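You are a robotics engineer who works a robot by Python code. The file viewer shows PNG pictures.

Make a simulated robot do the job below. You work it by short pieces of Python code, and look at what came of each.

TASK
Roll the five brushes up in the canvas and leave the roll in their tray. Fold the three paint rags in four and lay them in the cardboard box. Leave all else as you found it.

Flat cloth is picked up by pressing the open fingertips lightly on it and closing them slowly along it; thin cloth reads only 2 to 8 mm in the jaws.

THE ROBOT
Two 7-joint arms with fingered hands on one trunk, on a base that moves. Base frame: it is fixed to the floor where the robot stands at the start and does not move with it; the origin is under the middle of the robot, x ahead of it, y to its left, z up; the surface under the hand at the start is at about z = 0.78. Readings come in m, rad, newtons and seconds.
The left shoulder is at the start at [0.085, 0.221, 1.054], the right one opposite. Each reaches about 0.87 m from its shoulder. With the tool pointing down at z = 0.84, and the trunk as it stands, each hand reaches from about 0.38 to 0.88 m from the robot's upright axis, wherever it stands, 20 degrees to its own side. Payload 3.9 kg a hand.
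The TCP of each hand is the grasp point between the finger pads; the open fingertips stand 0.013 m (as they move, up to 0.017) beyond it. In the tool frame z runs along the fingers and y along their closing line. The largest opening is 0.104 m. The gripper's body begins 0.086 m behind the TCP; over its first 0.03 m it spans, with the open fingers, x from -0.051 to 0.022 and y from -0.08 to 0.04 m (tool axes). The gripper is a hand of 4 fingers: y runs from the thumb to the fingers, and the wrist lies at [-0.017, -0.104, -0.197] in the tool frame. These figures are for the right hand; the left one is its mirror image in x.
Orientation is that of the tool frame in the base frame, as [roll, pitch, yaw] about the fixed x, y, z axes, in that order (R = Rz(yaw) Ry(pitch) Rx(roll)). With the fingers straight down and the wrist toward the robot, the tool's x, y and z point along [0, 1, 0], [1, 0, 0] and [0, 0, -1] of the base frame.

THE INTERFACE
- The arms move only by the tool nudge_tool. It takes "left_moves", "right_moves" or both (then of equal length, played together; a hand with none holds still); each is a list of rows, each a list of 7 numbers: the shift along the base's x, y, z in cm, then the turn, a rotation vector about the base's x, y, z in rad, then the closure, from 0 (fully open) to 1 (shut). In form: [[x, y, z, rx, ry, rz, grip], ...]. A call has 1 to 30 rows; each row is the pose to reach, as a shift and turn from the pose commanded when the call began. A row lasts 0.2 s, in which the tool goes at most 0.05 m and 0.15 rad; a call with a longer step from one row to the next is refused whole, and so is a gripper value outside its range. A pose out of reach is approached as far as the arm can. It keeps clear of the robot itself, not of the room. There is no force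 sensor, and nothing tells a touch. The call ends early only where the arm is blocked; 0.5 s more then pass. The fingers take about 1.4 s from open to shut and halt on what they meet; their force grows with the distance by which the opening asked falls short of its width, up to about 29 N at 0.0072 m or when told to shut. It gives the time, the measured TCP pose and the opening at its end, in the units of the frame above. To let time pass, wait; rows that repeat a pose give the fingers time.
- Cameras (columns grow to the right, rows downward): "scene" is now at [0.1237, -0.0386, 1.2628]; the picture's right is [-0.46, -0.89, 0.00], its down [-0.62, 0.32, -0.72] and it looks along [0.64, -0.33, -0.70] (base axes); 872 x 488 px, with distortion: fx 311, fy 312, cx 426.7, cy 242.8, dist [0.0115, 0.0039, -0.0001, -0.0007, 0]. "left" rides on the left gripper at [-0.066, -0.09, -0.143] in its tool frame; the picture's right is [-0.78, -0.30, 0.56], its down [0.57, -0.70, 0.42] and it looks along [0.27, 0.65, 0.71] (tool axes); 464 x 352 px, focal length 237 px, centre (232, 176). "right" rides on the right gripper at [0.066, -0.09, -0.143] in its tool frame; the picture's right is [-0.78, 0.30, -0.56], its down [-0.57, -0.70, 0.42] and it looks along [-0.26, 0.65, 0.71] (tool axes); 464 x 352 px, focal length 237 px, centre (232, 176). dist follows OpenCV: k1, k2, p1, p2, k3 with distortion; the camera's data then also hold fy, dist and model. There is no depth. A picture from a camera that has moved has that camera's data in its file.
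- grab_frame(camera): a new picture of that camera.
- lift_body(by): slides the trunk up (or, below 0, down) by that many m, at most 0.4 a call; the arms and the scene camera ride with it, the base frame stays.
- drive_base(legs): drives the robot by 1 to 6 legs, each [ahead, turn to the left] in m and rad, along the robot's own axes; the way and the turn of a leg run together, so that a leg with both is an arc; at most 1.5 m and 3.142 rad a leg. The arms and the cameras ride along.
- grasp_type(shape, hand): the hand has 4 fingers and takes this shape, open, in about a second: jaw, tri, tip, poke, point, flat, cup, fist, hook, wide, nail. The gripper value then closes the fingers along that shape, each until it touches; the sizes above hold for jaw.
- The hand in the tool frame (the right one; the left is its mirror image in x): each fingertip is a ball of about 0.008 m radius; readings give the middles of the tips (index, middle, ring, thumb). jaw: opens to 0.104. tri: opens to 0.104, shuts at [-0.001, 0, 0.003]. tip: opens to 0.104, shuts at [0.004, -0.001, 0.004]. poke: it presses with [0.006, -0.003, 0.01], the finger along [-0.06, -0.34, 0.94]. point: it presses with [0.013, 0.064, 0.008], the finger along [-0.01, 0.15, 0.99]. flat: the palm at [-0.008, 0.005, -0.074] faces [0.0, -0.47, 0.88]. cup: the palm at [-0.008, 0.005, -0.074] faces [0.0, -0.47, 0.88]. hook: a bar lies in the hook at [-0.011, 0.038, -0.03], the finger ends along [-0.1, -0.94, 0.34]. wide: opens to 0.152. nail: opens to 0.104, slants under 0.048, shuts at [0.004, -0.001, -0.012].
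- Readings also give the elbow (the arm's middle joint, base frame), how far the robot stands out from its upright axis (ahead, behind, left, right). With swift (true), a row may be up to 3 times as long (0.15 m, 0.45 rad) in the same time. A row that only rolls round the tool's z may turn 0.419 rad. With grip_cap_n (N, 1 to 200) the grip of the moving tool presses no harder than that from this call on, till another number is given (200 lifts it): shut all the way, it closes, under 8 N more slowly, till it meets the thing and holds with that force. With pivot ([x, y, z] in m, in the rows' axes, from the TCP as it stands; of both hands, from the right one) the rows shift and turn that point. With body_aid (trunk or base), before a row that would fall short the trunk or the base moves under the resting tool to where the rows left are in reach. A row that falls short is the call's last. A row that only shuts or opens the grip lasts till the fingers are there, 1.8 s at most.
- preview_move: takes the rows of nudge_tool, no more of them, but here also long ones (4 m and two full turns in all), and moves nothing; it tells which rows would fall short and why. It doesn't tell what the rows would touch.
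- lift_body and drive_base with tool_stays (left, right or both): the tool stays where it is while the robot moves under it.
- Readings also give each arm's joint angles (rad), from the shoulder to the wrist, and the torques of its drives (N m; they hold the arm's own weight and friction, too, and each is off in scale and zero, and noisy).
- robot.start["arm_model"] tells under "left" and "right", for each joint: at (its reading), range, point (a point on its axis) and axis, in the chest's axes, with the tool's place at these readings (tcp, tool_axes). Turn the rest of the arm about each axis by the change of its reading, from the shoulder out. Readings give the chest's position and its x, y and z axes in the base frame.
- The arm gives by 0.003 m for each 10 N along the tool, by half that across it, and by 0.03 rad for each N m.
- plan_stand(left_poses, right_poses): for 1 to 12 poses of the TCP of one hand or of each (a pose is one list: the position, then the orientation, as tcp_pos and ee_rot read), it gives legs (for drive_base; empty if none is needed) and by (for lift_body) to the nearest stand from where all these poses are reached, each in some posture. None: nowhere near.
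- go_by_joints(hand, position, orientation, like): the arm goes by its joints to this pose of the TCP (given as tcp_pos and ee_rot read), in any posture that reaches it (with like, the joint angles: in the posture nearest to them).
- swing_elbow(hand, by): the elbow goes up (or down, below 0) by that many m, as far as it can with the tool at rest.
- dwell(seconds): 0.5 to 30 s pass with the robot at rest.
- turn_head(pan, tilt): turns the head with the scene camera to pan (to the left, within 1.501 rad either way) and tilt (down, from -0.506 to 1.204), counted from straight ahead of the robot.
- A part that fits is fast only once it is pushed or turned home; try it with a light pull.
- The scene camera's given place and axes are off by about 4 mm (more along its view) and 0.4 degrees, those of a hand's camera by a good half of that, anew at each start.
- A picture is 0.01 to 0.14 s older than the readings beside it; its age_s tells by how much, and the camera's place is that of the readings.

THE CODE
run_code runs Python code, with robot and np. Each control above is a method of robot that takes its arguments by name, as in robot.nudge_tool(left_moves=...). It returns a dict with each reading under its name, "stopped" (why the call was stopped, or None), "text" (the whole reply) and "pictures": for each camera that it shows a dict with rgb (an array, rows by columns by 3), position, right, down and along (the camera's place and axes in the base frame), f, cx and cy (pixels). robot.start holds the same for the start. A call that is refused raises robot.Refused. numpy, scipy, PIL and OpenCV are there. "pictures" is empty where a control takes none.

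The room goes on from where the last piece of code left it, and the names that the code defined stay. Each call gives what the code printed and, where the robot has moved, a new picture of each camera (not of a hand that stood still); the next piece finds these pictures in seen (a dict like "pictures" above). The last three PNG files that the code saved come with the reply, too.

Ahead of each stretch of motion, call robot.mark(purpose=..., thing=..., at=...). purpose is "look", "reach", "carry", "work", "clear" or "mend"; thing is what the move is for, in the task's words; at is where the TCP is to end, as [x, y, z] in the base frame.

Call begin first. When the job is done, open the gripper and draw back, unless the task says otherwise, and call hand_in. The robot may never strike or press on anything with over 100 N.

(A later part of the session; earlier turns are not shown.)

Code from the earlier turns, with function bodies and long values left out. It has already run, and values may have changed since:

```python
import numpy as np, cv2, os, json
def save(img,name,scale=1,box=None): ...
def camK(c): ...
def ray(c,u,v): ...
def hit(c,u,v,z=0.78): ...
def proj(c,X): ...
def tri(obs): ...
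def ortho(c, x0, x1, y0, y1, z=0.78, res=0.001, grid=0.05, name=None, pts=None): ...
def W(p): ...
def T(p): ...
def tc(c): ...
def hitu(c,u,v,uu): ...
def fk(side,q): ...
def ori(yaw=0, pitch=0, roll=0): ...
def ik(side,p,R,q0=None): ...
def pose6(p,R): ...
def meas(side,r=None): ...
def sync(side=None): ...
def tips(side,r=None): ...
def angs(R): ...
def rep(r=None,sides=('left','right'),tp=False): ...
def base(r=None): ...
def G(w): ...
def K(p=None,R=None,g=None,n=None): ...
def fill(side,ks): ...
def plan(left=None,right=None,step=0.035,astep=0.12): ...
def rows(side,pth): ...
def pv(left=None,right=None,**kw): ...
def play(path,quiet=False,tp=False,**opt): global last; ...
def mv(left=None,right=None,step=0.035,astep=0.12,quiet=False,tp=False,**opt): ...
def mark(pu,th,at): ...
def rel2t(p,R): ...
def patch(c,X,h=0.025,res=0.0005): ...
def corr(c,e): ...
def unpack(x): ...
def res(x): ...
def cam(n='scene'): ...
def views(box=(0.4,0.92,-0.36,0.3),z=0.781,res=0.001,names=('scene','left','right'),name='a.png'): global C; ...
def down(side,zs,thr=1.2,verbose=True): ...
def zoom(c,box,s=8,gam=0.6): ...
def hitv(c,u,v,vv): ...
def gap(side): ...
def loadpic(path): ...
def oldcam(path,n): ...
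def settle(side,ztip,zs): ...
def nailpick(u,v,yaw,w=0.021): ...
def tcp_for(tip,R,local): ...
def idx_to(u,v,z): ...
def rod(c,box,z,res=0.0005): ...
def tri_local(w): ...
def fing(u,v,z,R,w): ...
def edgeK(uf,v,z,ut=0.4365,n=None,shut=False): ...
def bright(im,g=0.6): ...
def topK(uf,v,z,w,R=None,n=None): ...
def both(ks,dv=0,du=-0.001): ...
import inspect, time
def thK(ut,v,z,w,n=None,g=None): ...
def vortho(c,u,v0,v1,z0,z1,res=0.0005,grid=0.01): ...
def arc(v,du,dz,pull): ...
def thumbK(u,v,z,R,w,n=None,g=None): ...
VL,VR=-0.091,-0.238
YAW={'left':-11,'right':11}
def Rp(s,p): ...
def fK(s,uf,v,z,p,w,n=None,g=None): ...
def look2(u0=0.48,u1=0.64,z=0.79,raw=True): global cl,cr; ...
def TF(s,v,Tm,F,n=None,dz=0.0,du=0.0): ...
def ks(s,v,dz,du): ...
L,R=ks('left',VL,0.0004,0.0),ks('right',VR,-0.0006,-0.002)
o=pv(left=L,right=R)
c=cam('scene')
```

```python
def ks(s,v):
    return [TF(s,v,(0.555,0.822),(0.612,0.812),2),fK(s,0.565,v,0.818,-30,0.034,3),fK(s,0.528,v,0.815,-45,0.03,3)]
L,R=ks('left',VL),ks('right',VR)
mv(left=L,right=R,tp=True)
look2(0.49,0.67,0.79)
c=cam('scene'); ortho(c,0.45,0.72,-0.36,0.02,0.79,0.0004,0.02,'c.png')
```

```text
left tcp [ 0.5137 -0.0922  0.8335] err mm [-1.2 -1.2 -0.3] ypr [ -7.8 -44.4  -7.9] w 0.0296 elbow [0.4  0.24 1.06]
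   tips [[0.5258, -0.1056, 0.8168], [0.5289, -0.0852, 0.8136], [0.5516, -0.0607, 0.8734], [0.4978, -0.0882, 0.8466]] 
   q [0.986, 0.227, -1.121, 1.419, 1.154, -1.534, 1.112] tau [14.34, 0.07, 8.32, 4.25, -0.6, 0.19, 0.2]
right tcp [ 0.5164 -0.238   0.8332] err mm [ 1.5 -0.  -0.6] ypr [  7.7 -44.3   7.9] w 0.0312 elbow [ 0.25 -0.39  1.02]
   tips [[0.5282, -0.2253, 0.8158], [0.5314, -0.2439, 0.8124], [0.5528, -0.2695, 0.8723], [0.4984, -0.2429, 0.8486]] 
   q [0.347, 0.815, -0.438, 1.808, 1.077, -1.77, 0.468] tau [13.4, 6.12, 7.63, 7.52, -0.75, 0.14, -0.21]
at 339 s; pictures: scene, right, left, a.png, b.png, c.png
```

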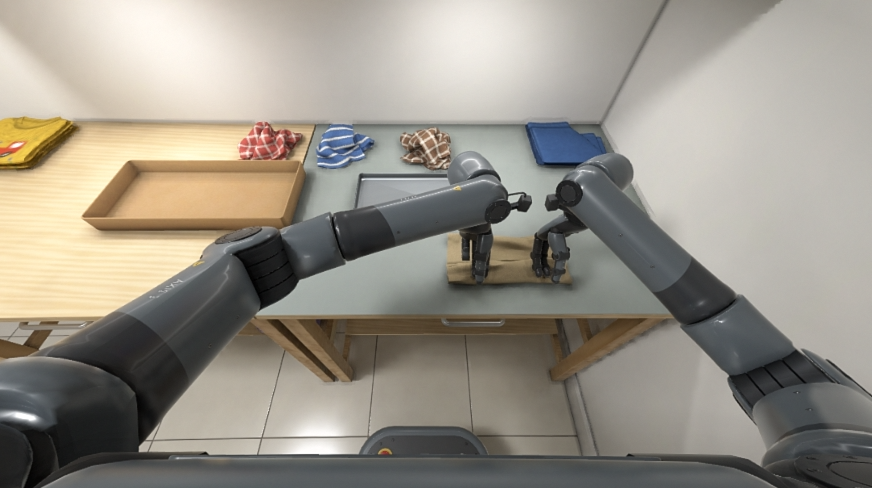

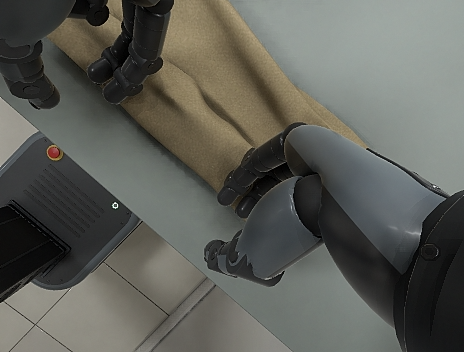

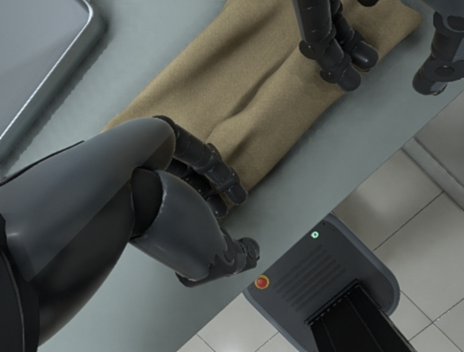

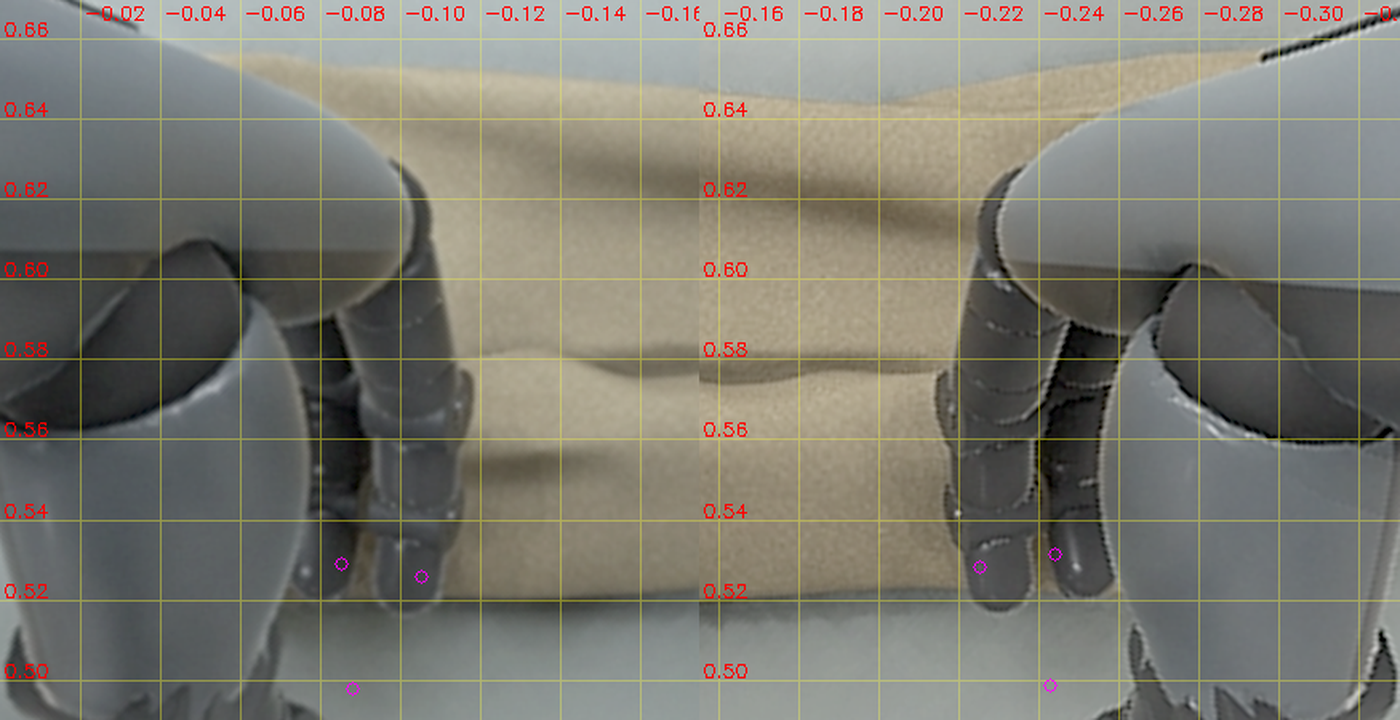

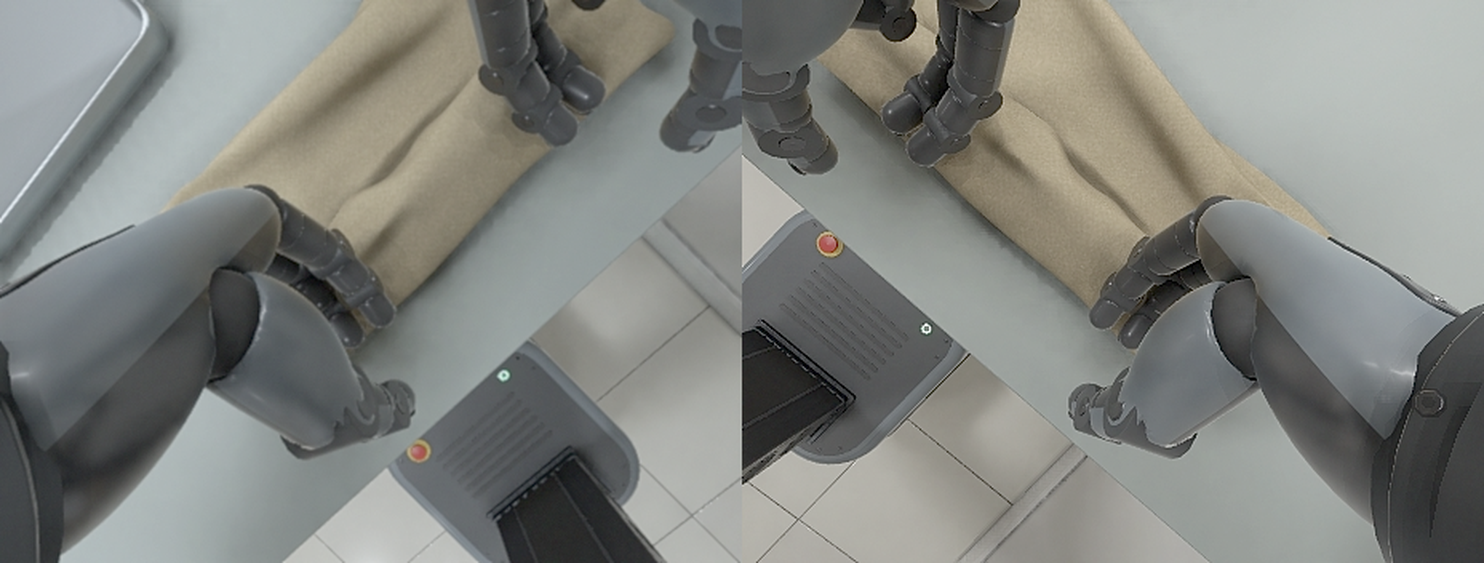

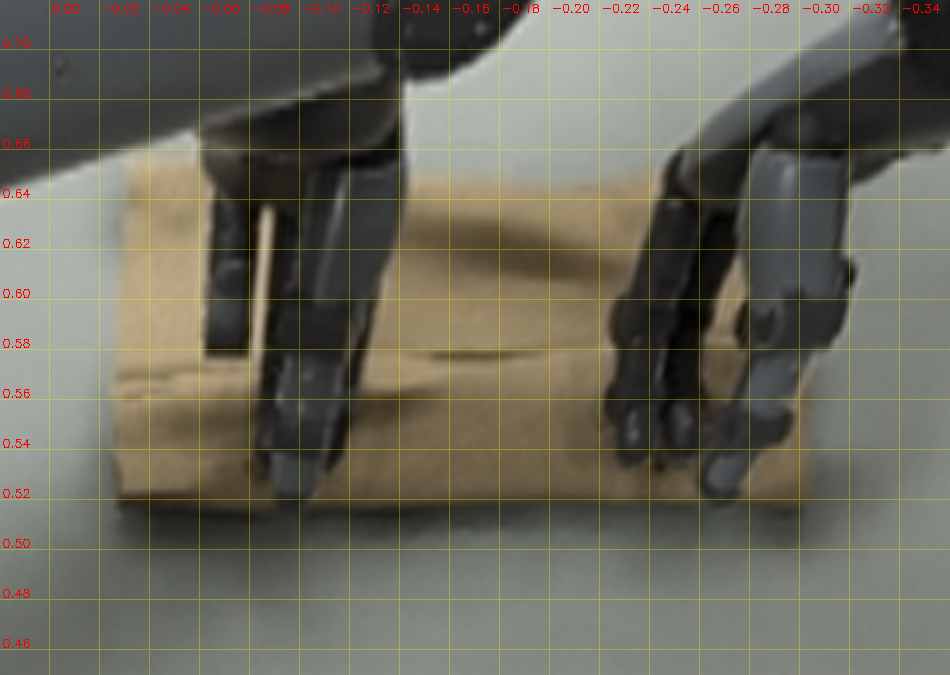

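```python
def avg(n,k=6):
    ims=[cam(n) for _ in range(k)]
    c=dict(ims[0]); c['rgb']=np.mean([i['rgb'] for i in ims],0).astype(np.uint8); return c
def enh(im,lo=2,hi=99.5):
    im=im.astype(float);a,b=np.percentile(im,[lo,hi]);return np.clip((im-a)/(b-a)*255,0,255).astype(np.uint8)
cl,cr=avg('left'),avg('right')
save(enh(zoom(cl,(180,20,400,200),6,1.0)),'a.png')
save(enh(zoom(cr,(60,0,280,180),6,1.0)),'b.png')
```

```text
at 339 s; pictures: a.png, b.png
```

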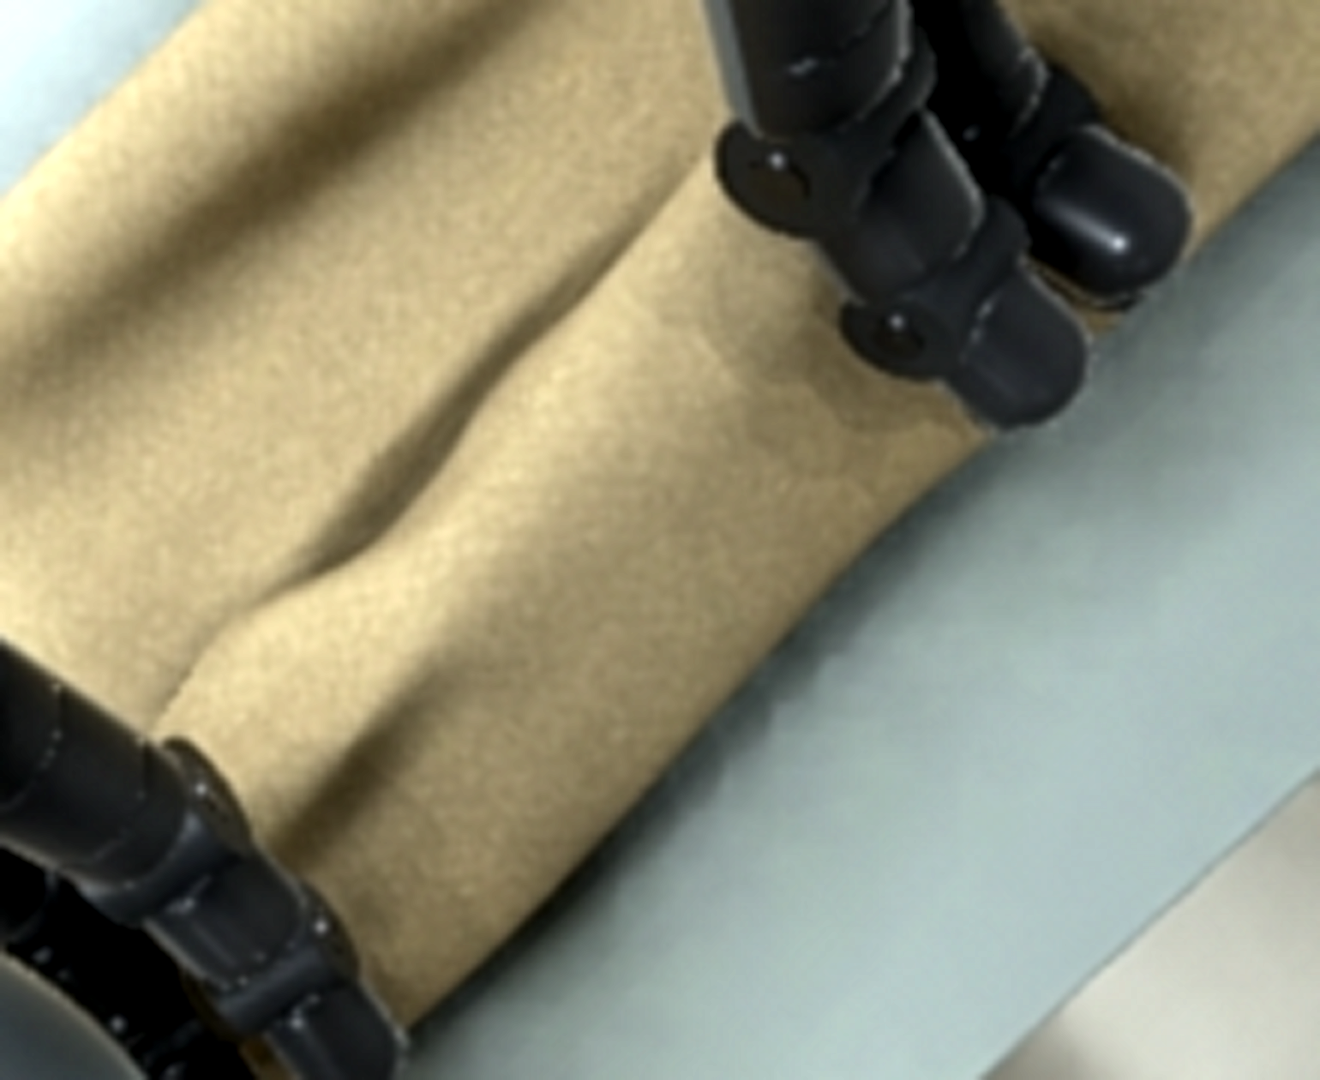

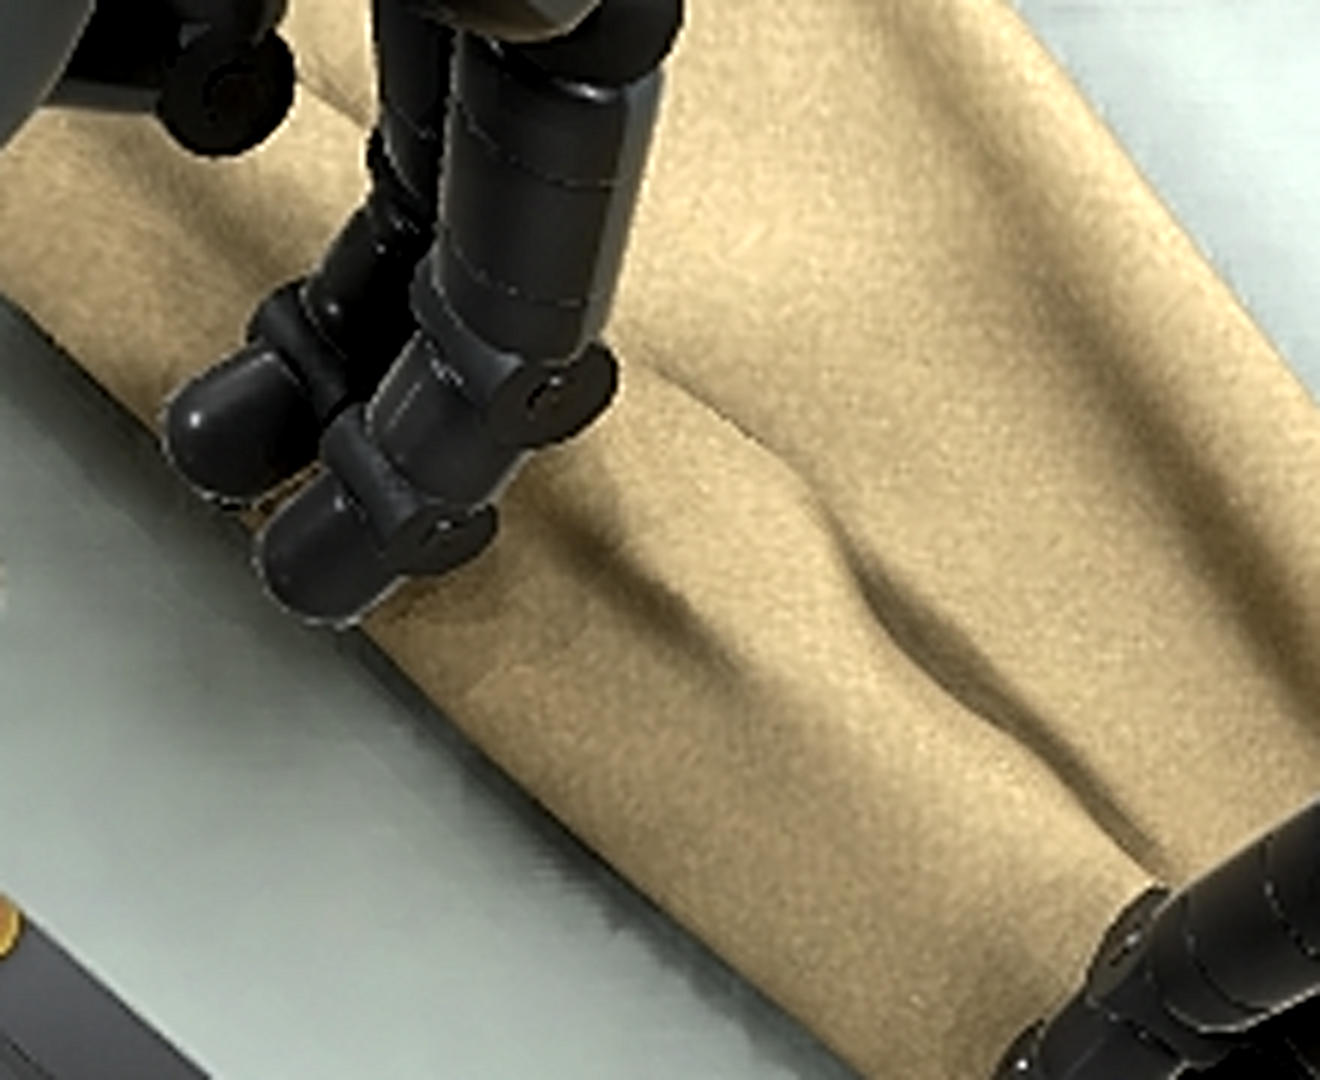

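```python
def ks(s,v,dz): return [fK(s,0.526,v,0.805+dz,-45,0.03,3)]
mv(left=ks('left',VL,0),right=ks('right',VR,0),tp=True)
```

```text
left tcp [ 0.5132 -0.0928  0.8241] err mm [ 0.4 -1.8  0.3] ypr [ -7.8 -44.3  -8. ] w 0.0306 elbow [0.39 0.24 1.06]
   tips [[0.5253, -0.1062, 0.8075], [0.5285, -0.0859, 0.8043], [0.5509, -0.0625, 0.863], [0.495, -0.0878, 0.8371]] 
   q [0.976, 0.22, -1.133, 1.405, 1.141, -1.517, 1.105] tau [13.78, 0.26, 8.53, 4.93, -0.53, 0.26, 0.25]
right tcp [ 0.5144 -0.238   0.8234] err mm [ 1.6 -0.  -0.4] ypr [  7.8 -44.    7.8] w 0.0312 elbow [ 0.25 -0.39  1.02]
   tips [[0.5263, -0.2253, 0.806], [0.5295, -0.2439, 0.8027], [0.5508, -0.2694, 0.8627], [0.4964, -0.243, 0.8387]] 
   q [0.335, 0.81, -0.45, 1.799, 1.061, -1.747, 0.461] tau [12.45, 7.15, 7.89, 8.11, -0.77, 0.13, -0.17]
at 340 s; pictures: scene, right, left
```

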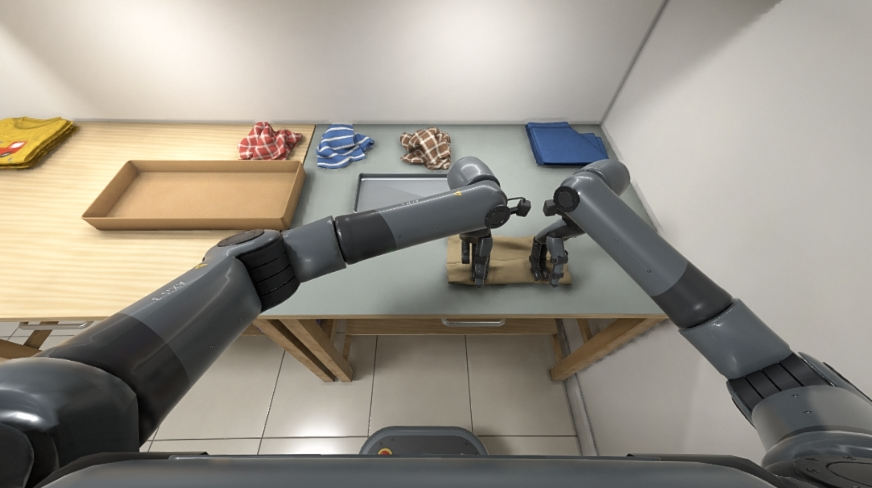

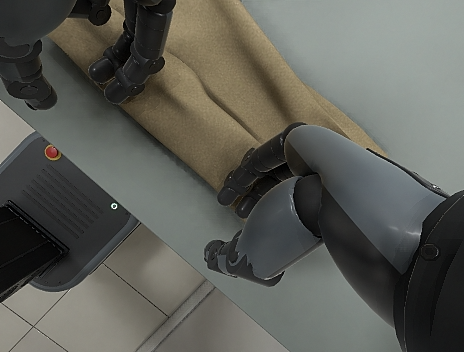

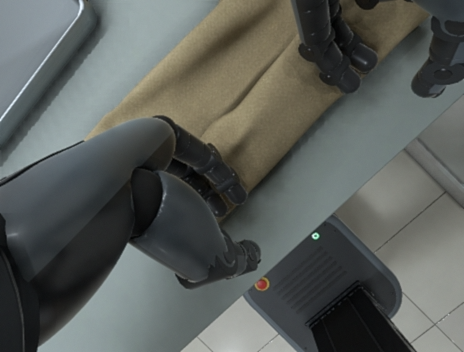

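```python
def ks(s,v,dz): return [fK(s,0.528,v,0.8022+dz,-45,0.03,2),fK(s,0.604,v,0.8025+dz,-42,0.03,12)]
L,R=ks('left',VL,0),ks('right',VR,-0.0003)
o=pv(left=L,right=R)
if 'every row' in o['text']:
    mv(left=L,right=R,tp=True)
    look2(0.51,0.69,0.79)
    c=cam('scene'); ortho(c,0.45,0.72,-0.36,0.02,0.79,0.0004,0.02,'c.png')
```

```text
every row is in reach
left fingertips at the last pose, as now bent (base frame): [[0.564, -0.236, 0.803], [0.571, -0.217, 0.801], [0.596, -0.198, 0.861], [0.537, -0.212, 0.833]]
right fingertips at the last pose, as now bent (base frame): [[0.539, -0.353, 0.804], [0.538, -0.373, 0.801], [0.551, -0.401, 0.862], [0.504, -0.363, 0.835]]
left tcp [ 0.5878 -0.0916  0.8209] err mm [-2.1 -0.6  0.3] ypr [ -8.2 -41.5  -7.5] w 0.0307 elbow [0.41 0.2  1.09]
   tips [[0.6007, -0.1049, 0.8049], [0.6047, -0.0857, 0.7998], [0.6235, -0.0613, 0.8616], [0.569, -0.0865, 0.833]] 
   q [1.112, 0.099, -1.119, 1.023, 1.185, -1.431, 0.895] tau [15.51, 1.77, 7.76, 4.46, -0.66, 0.24, 0.26]
right tcp [ 0.5909 -0.2384  0.8213] err mm [ 1.  -0.4  1. ] ypr [  8.2 -41.2   7.4] w 0.0312 elbow [ 0.3  -0.36  1.03]
   tips [[0.6036, -0.2257, 0.8045], [0.6077, -0.244, 0.8012], [0.6253, -0.2697, 0.8623], [0.5722, -0.2433, 0.8357]] 
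   q [0.548, 0.719, -0.518, 1.492, 1.028, -1.679, 0.353] tau [15.3, 5.92, 6.85, 6.9, -0.79, 0.19, -0.25]
at 345 s; pictures: scene, right, left, a.png, b.png, c.png
```

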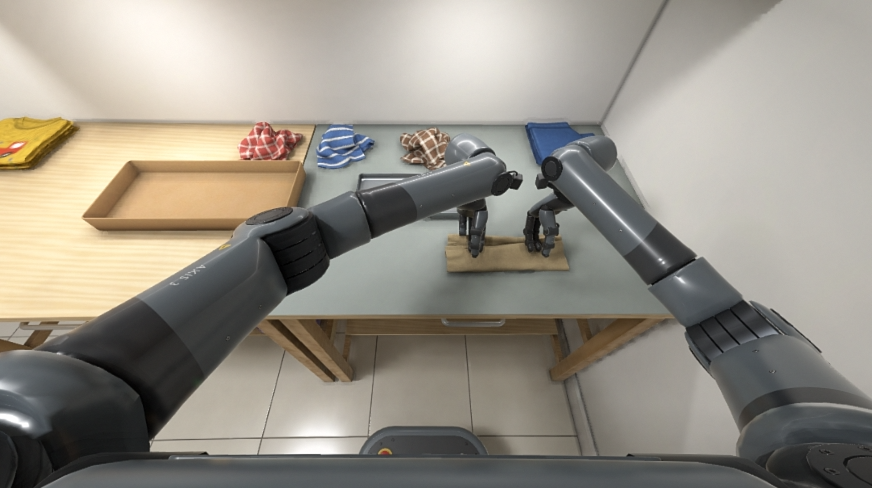

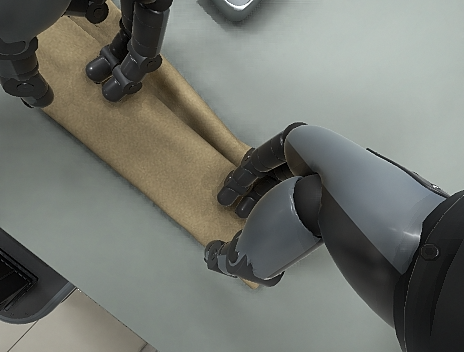

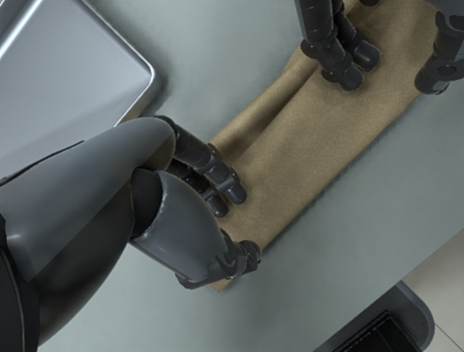

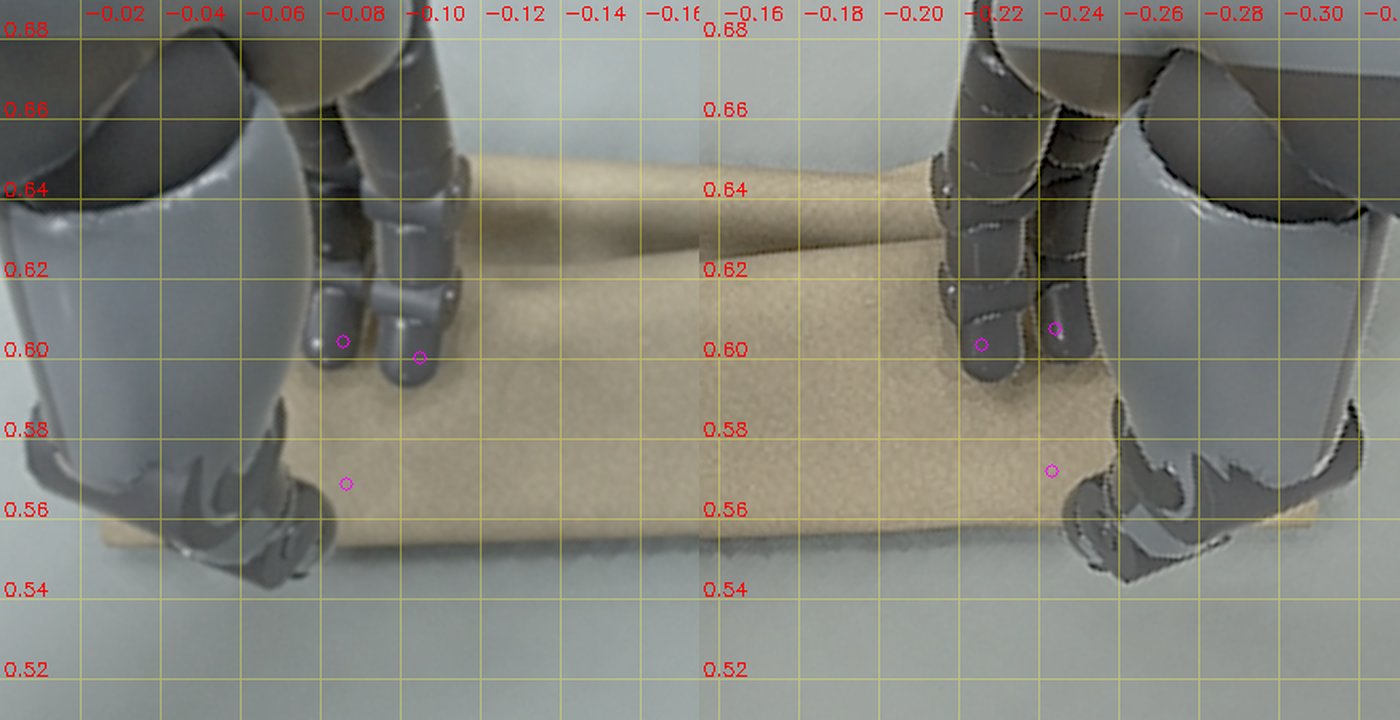

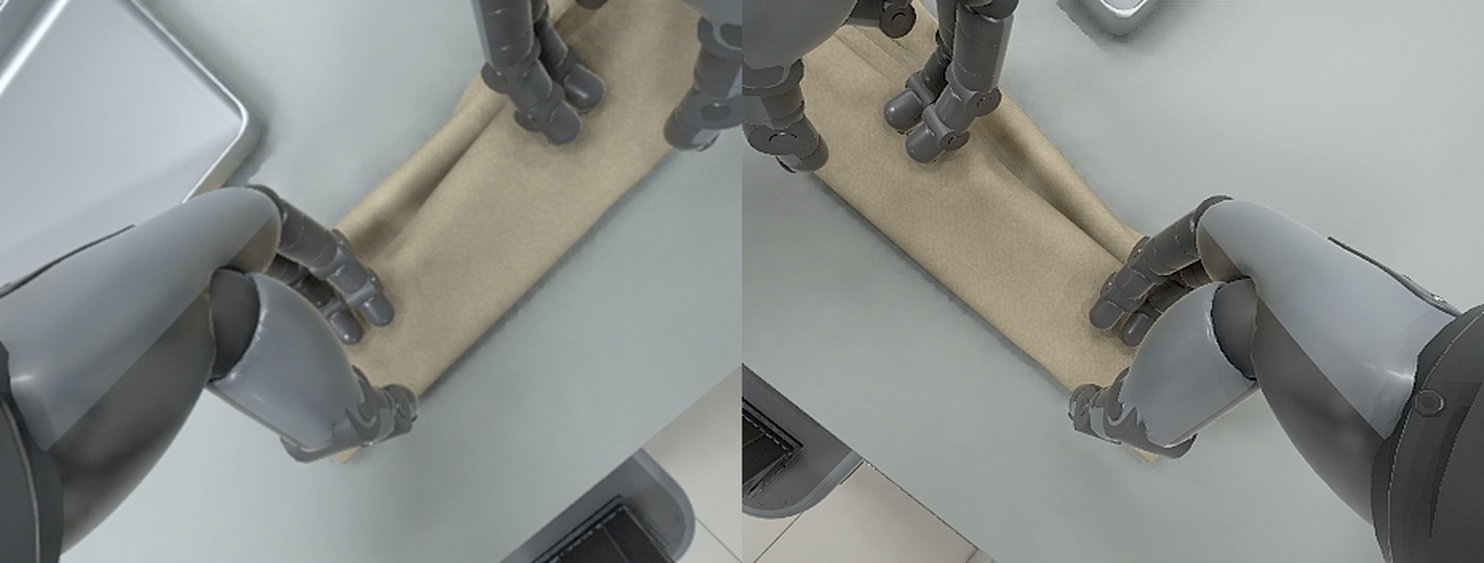

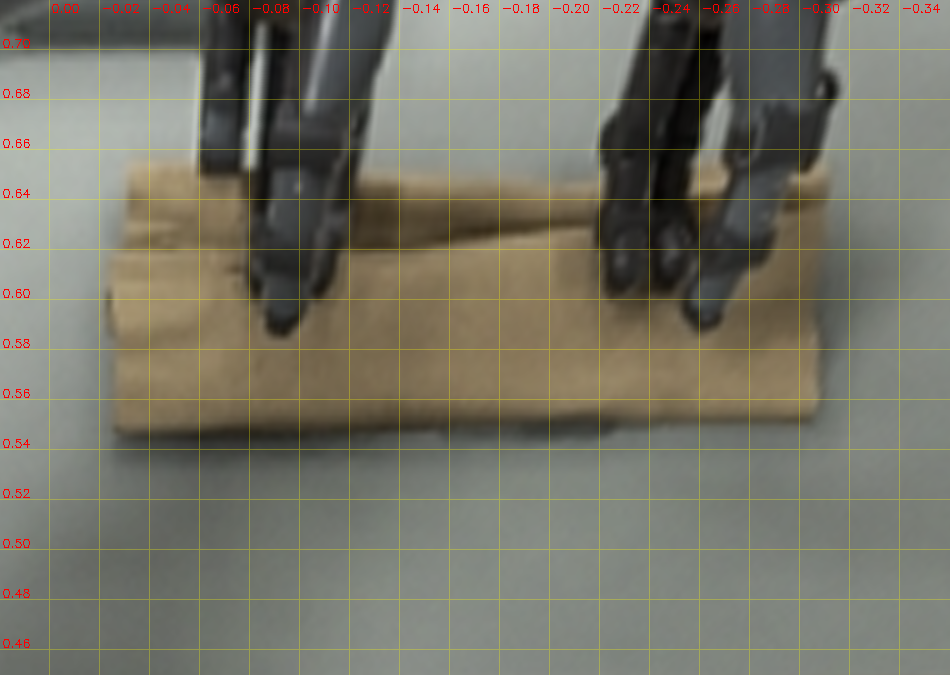

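```python
def ks(s,v,T0,F0,dz):
    f=lambda a,b,n: TF(s,v,a,b,n,dz,0)
    return [fK(s,0.606,v,0.816,-40,0.035,2),f((T0-0.002,0.815),(F0,0.815),6),f((T0-0.002,0.7905),(F0,0.7915),4)]
L,R=ks('left',VL,0.544,0.629,0.0002),ks('right',VR,0.546,0.637,-0.0005)
mark('work','canvas',R[-1]['p'])
mv(left=L,right=R,tp=True)
look2(0.51,0.69,0.79)
```

```text
left tcp [ 0.5853 -0.0918  0.7943] err mm [-0.2 -0.8 -0.4] ypr [-11.    0.9   0.5] w 0.0717 elbow [0.38 0.28 1.04]
   tips [[0.6267, -0.1108, 0.7909], [0.6302, -0.0891, 0.7914], [0.5836, -0.062, 0.8486], [0.5414, -0.0832, 0.7906]] 
   q [0.932, 0.321, -1.464, 1.573, 0.278, -1.232, 1.492] tau [12.16, 0.28, 8.91, 3.96, -1.22, 0.25, 0.26]
right tcp [ 0.593  -0.2385  0.7944] err mm [ 2.5 -0.5  0.4] ypr [11.   0.9 -0.3] w 0.0806 elbow [ 0.16 -0.4   1.  ]
   tips [[0.6369, -0.2183, 0.791], [0.6416, -0.2412, 0.7908], [0.5904, -0.2695, 0.848], [0.5464, -0.2481, 0.79]] 
   q [0.01, 0.798, -0.438, 1.962, 0.419, -0.963, 0.48] tau [9.01, 5.54, 7.3, 9.31, -1.21, 0.64, -0.13]
at 348 s; pictures: scene, right, left, a.png, b.png
```

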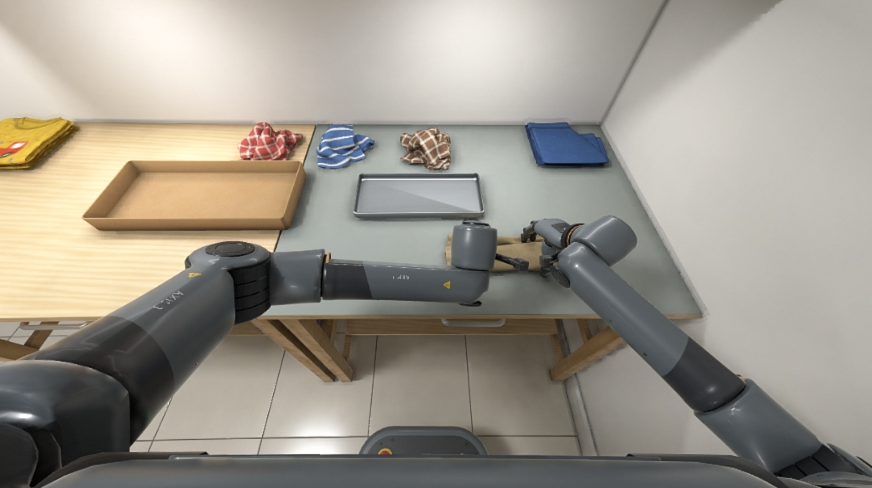

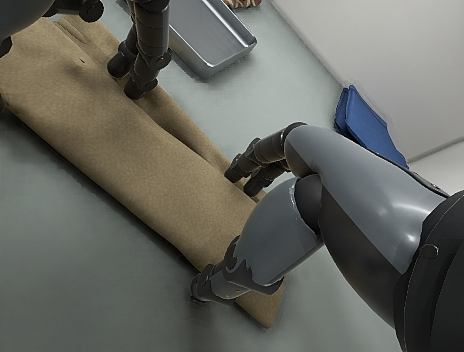

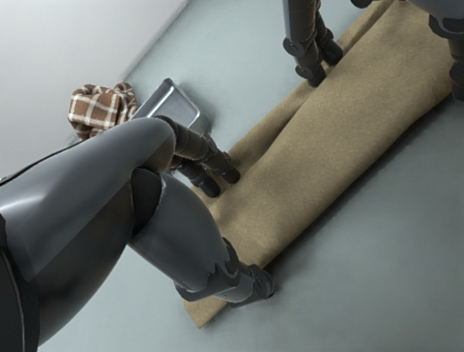

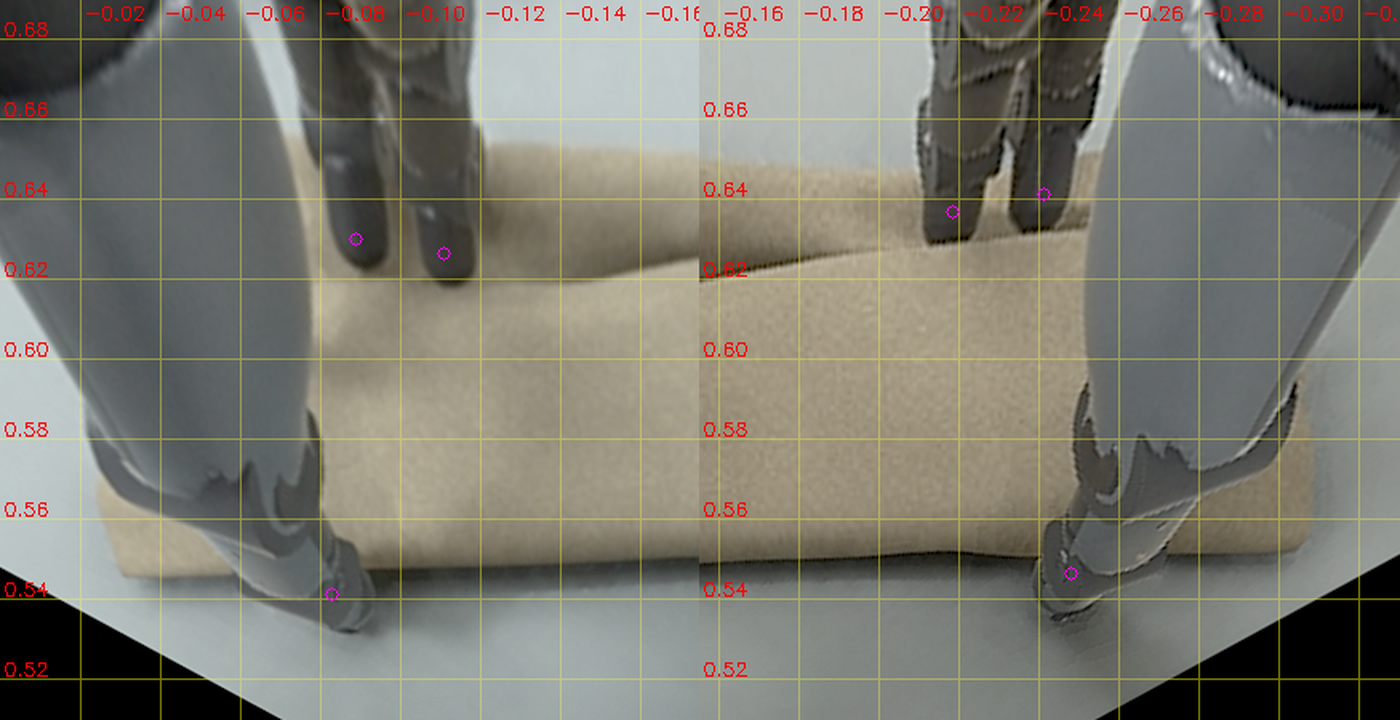

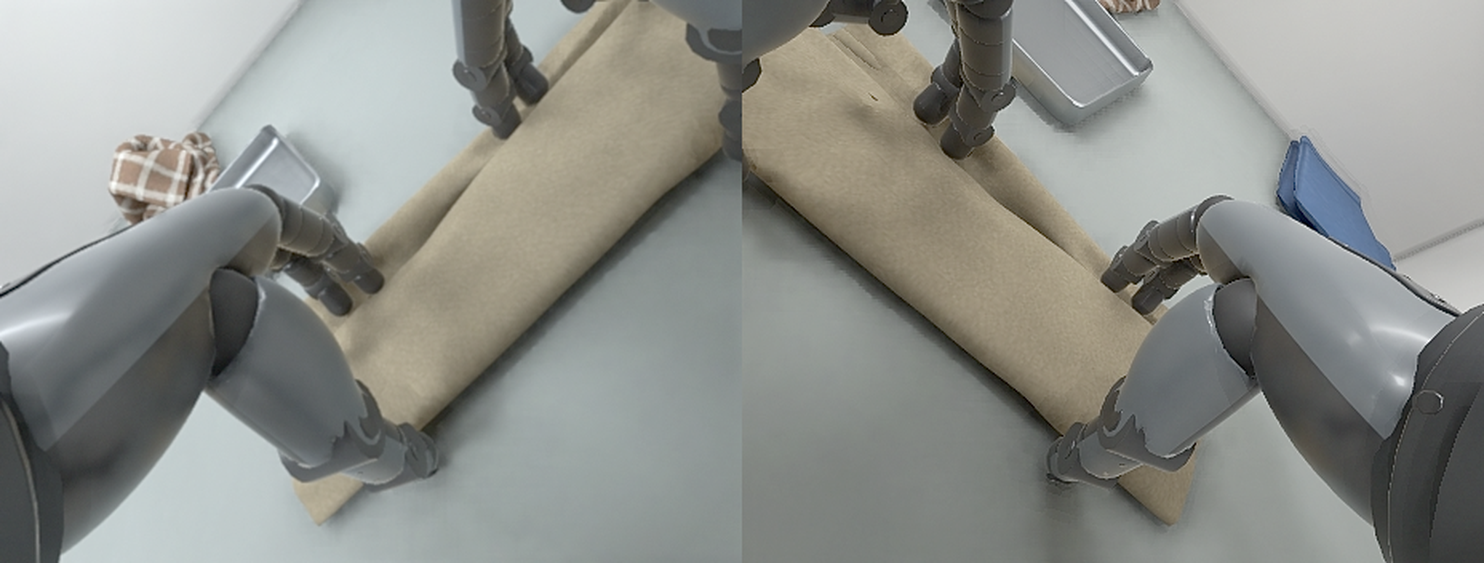

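```python
def ks(s,v,T0,F0,T1,F1,dz):
    f=lambda a,b,n: TF(s,v,a,b,n,dz,0)
    return [f((T0-0.002,0.7905),(F0-0.006,0.7930),2),f((T0-0.005,0.7900),(F0-0.022,0.7920),3),f((T1,0.7895),(F1,0.7908),6)]
L,R=ks('left',VL,0.542,0.629,0.535,0.582,0.0003),ks('right',VR,0.544,0.637,0.535,0.582,-0.0003)
mv(left=L,right=R,tp=True,grip_cap_n=10)
look2(0.50,0.68,0.79)
```

```text
left tcp [ 0.5589 -0.0912  0.795 ] err mm [ 0.5 -0.2  1.1] ypr [-11.    1.6   0.5] w 0.0289 elbow [0.38 0.28 1.04]
   tips [[0.5807, -0.1048, 0.7917], [0.5824, -0.0849, 0.7929], [0.5553, -0.0603, 0.8552], [0.5413, -0.0874, 0.7923]] 
   q [0.894, 0.337, -1.484, 1.653, 0.213, -1.288, 1.532] tau [9.71, 0.01, 6.94, 3.54, -0.65, 0.11, 0.23]
right tcp [ 0.5612 -0.239   0.7939] err mm [ 2.8 -1.   0.6] ypr [11.   1.4 -0.5] w 0.0386 elbow [ 0.13 -0.4   1.  ]
   tips [[0.5839, -0.2261, 0.7905], [0.5869, -0.245, 0.7907], [0.5582, -0.27, 0.8475], [0.5311, -0.245, 0.7899]] 
   q [-0.106, 0.819, -0.41, 2.061, 0.368, -0.946, 0.501] tau [7.97, 5.96, 6.7, 9.15, -1.04, 0.48, -0.17]
at 350 s; pictures: scene, right, left, a.png, b.png
```

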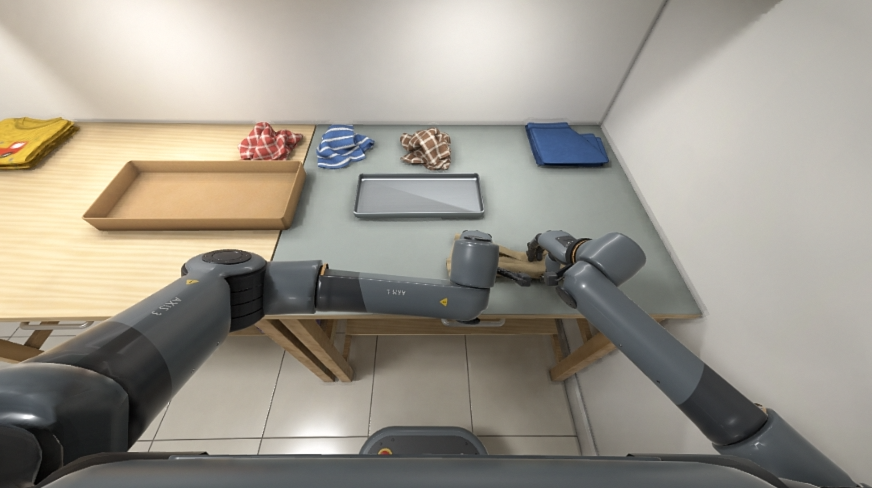

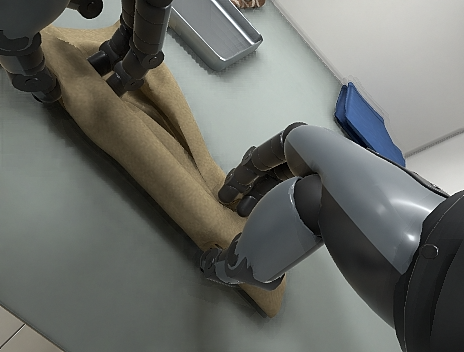

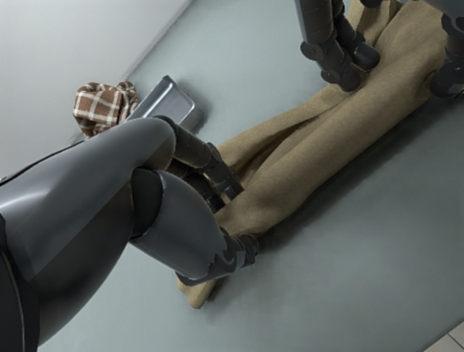

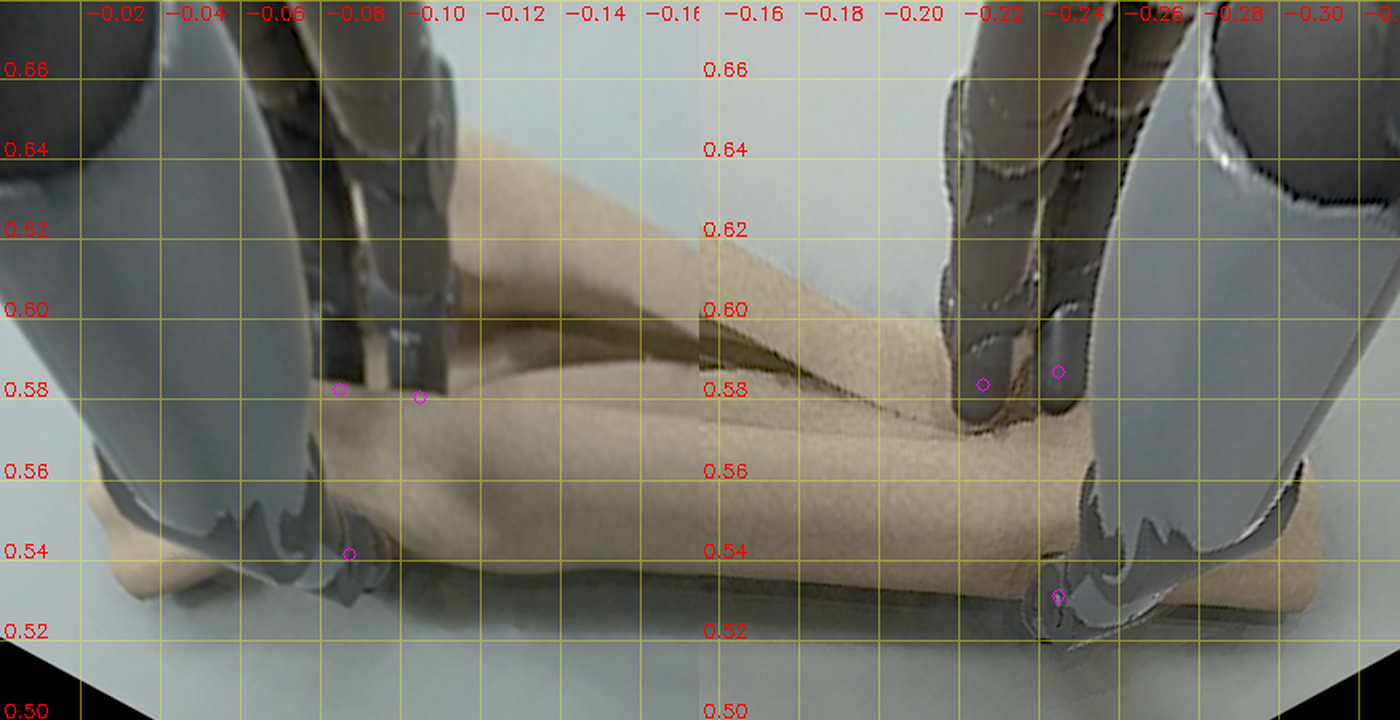

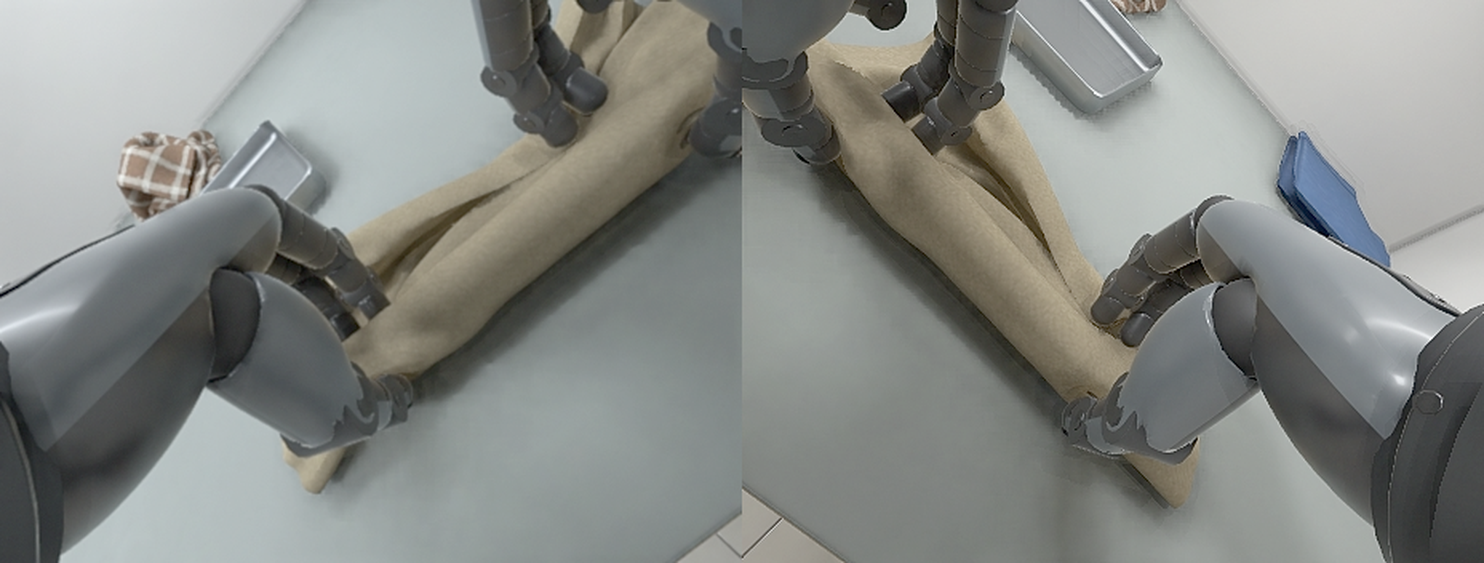

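```python
def ks(s,v,u0):
    g=G(0.023)
    return [K([u0,v,0.7935],Rp(s,1),g,3),K(n=1),K([u0-0.004,v,0.806],Rp(s,-8),g,3),K([u0-0.022,v,0.818],Rp(s,-20),g,5)]
L,R=ks('left',VL,0.5595),ks('right',VR,0.558)
mv(left=L,right=R,tp=True,grip_cap_n=10)
time.sleep(0.8)
look2(0.48,0.66,0.79)
c=cam('scene'); save(zoom(c,(420,220,610,330),6),'c.png')
```

```text
left tcp [ 0.5374 -0.0926  0.8183] err mm [-0.1 -1.6  0.3] ypr [-10.4 -19.7  -3.6] w 0.0177 elbow [0.39 0.27 1.06]
   tips [[0.5498, -0.1037, 0.8094], [0.5541, -0.0858, 0.8071], [0.5551, -0.0614, 0.8707], [0.5209, -0.0892, 0.8218]] 
   q [0.948, 0.326, -1.302, 1.653, 0.705, -1.379, 1.325] tau [13.02, -0.18, 9.14, 4.51, -1.03, 0.2, 0.23]
right tcp [ 0.5371 -0.2385  0.819 ] err mm [ 1.1 -0.5  1. ] ypr [ 10.2 -19.6   3.6] w 0.0236 elbow [ 0.19 -0.41  1.02]
   tips [[0.5524, -0.2255, 0.8101], [0.5549, -0.2453, 0.8085], [0.5537, -0.2697, 0.87], [0.5177, -0.2423, 0.8229]] 
   q [0.108, 0.885, -0.407, 2.044, 0.77, -1.37, 0.482] tau [10.65, 5.94, 7.23, 8.13, -0.99, 0.39, -0.19]
at 356 s; pictures: scene, right, left, a.png, b.png, c.png
```

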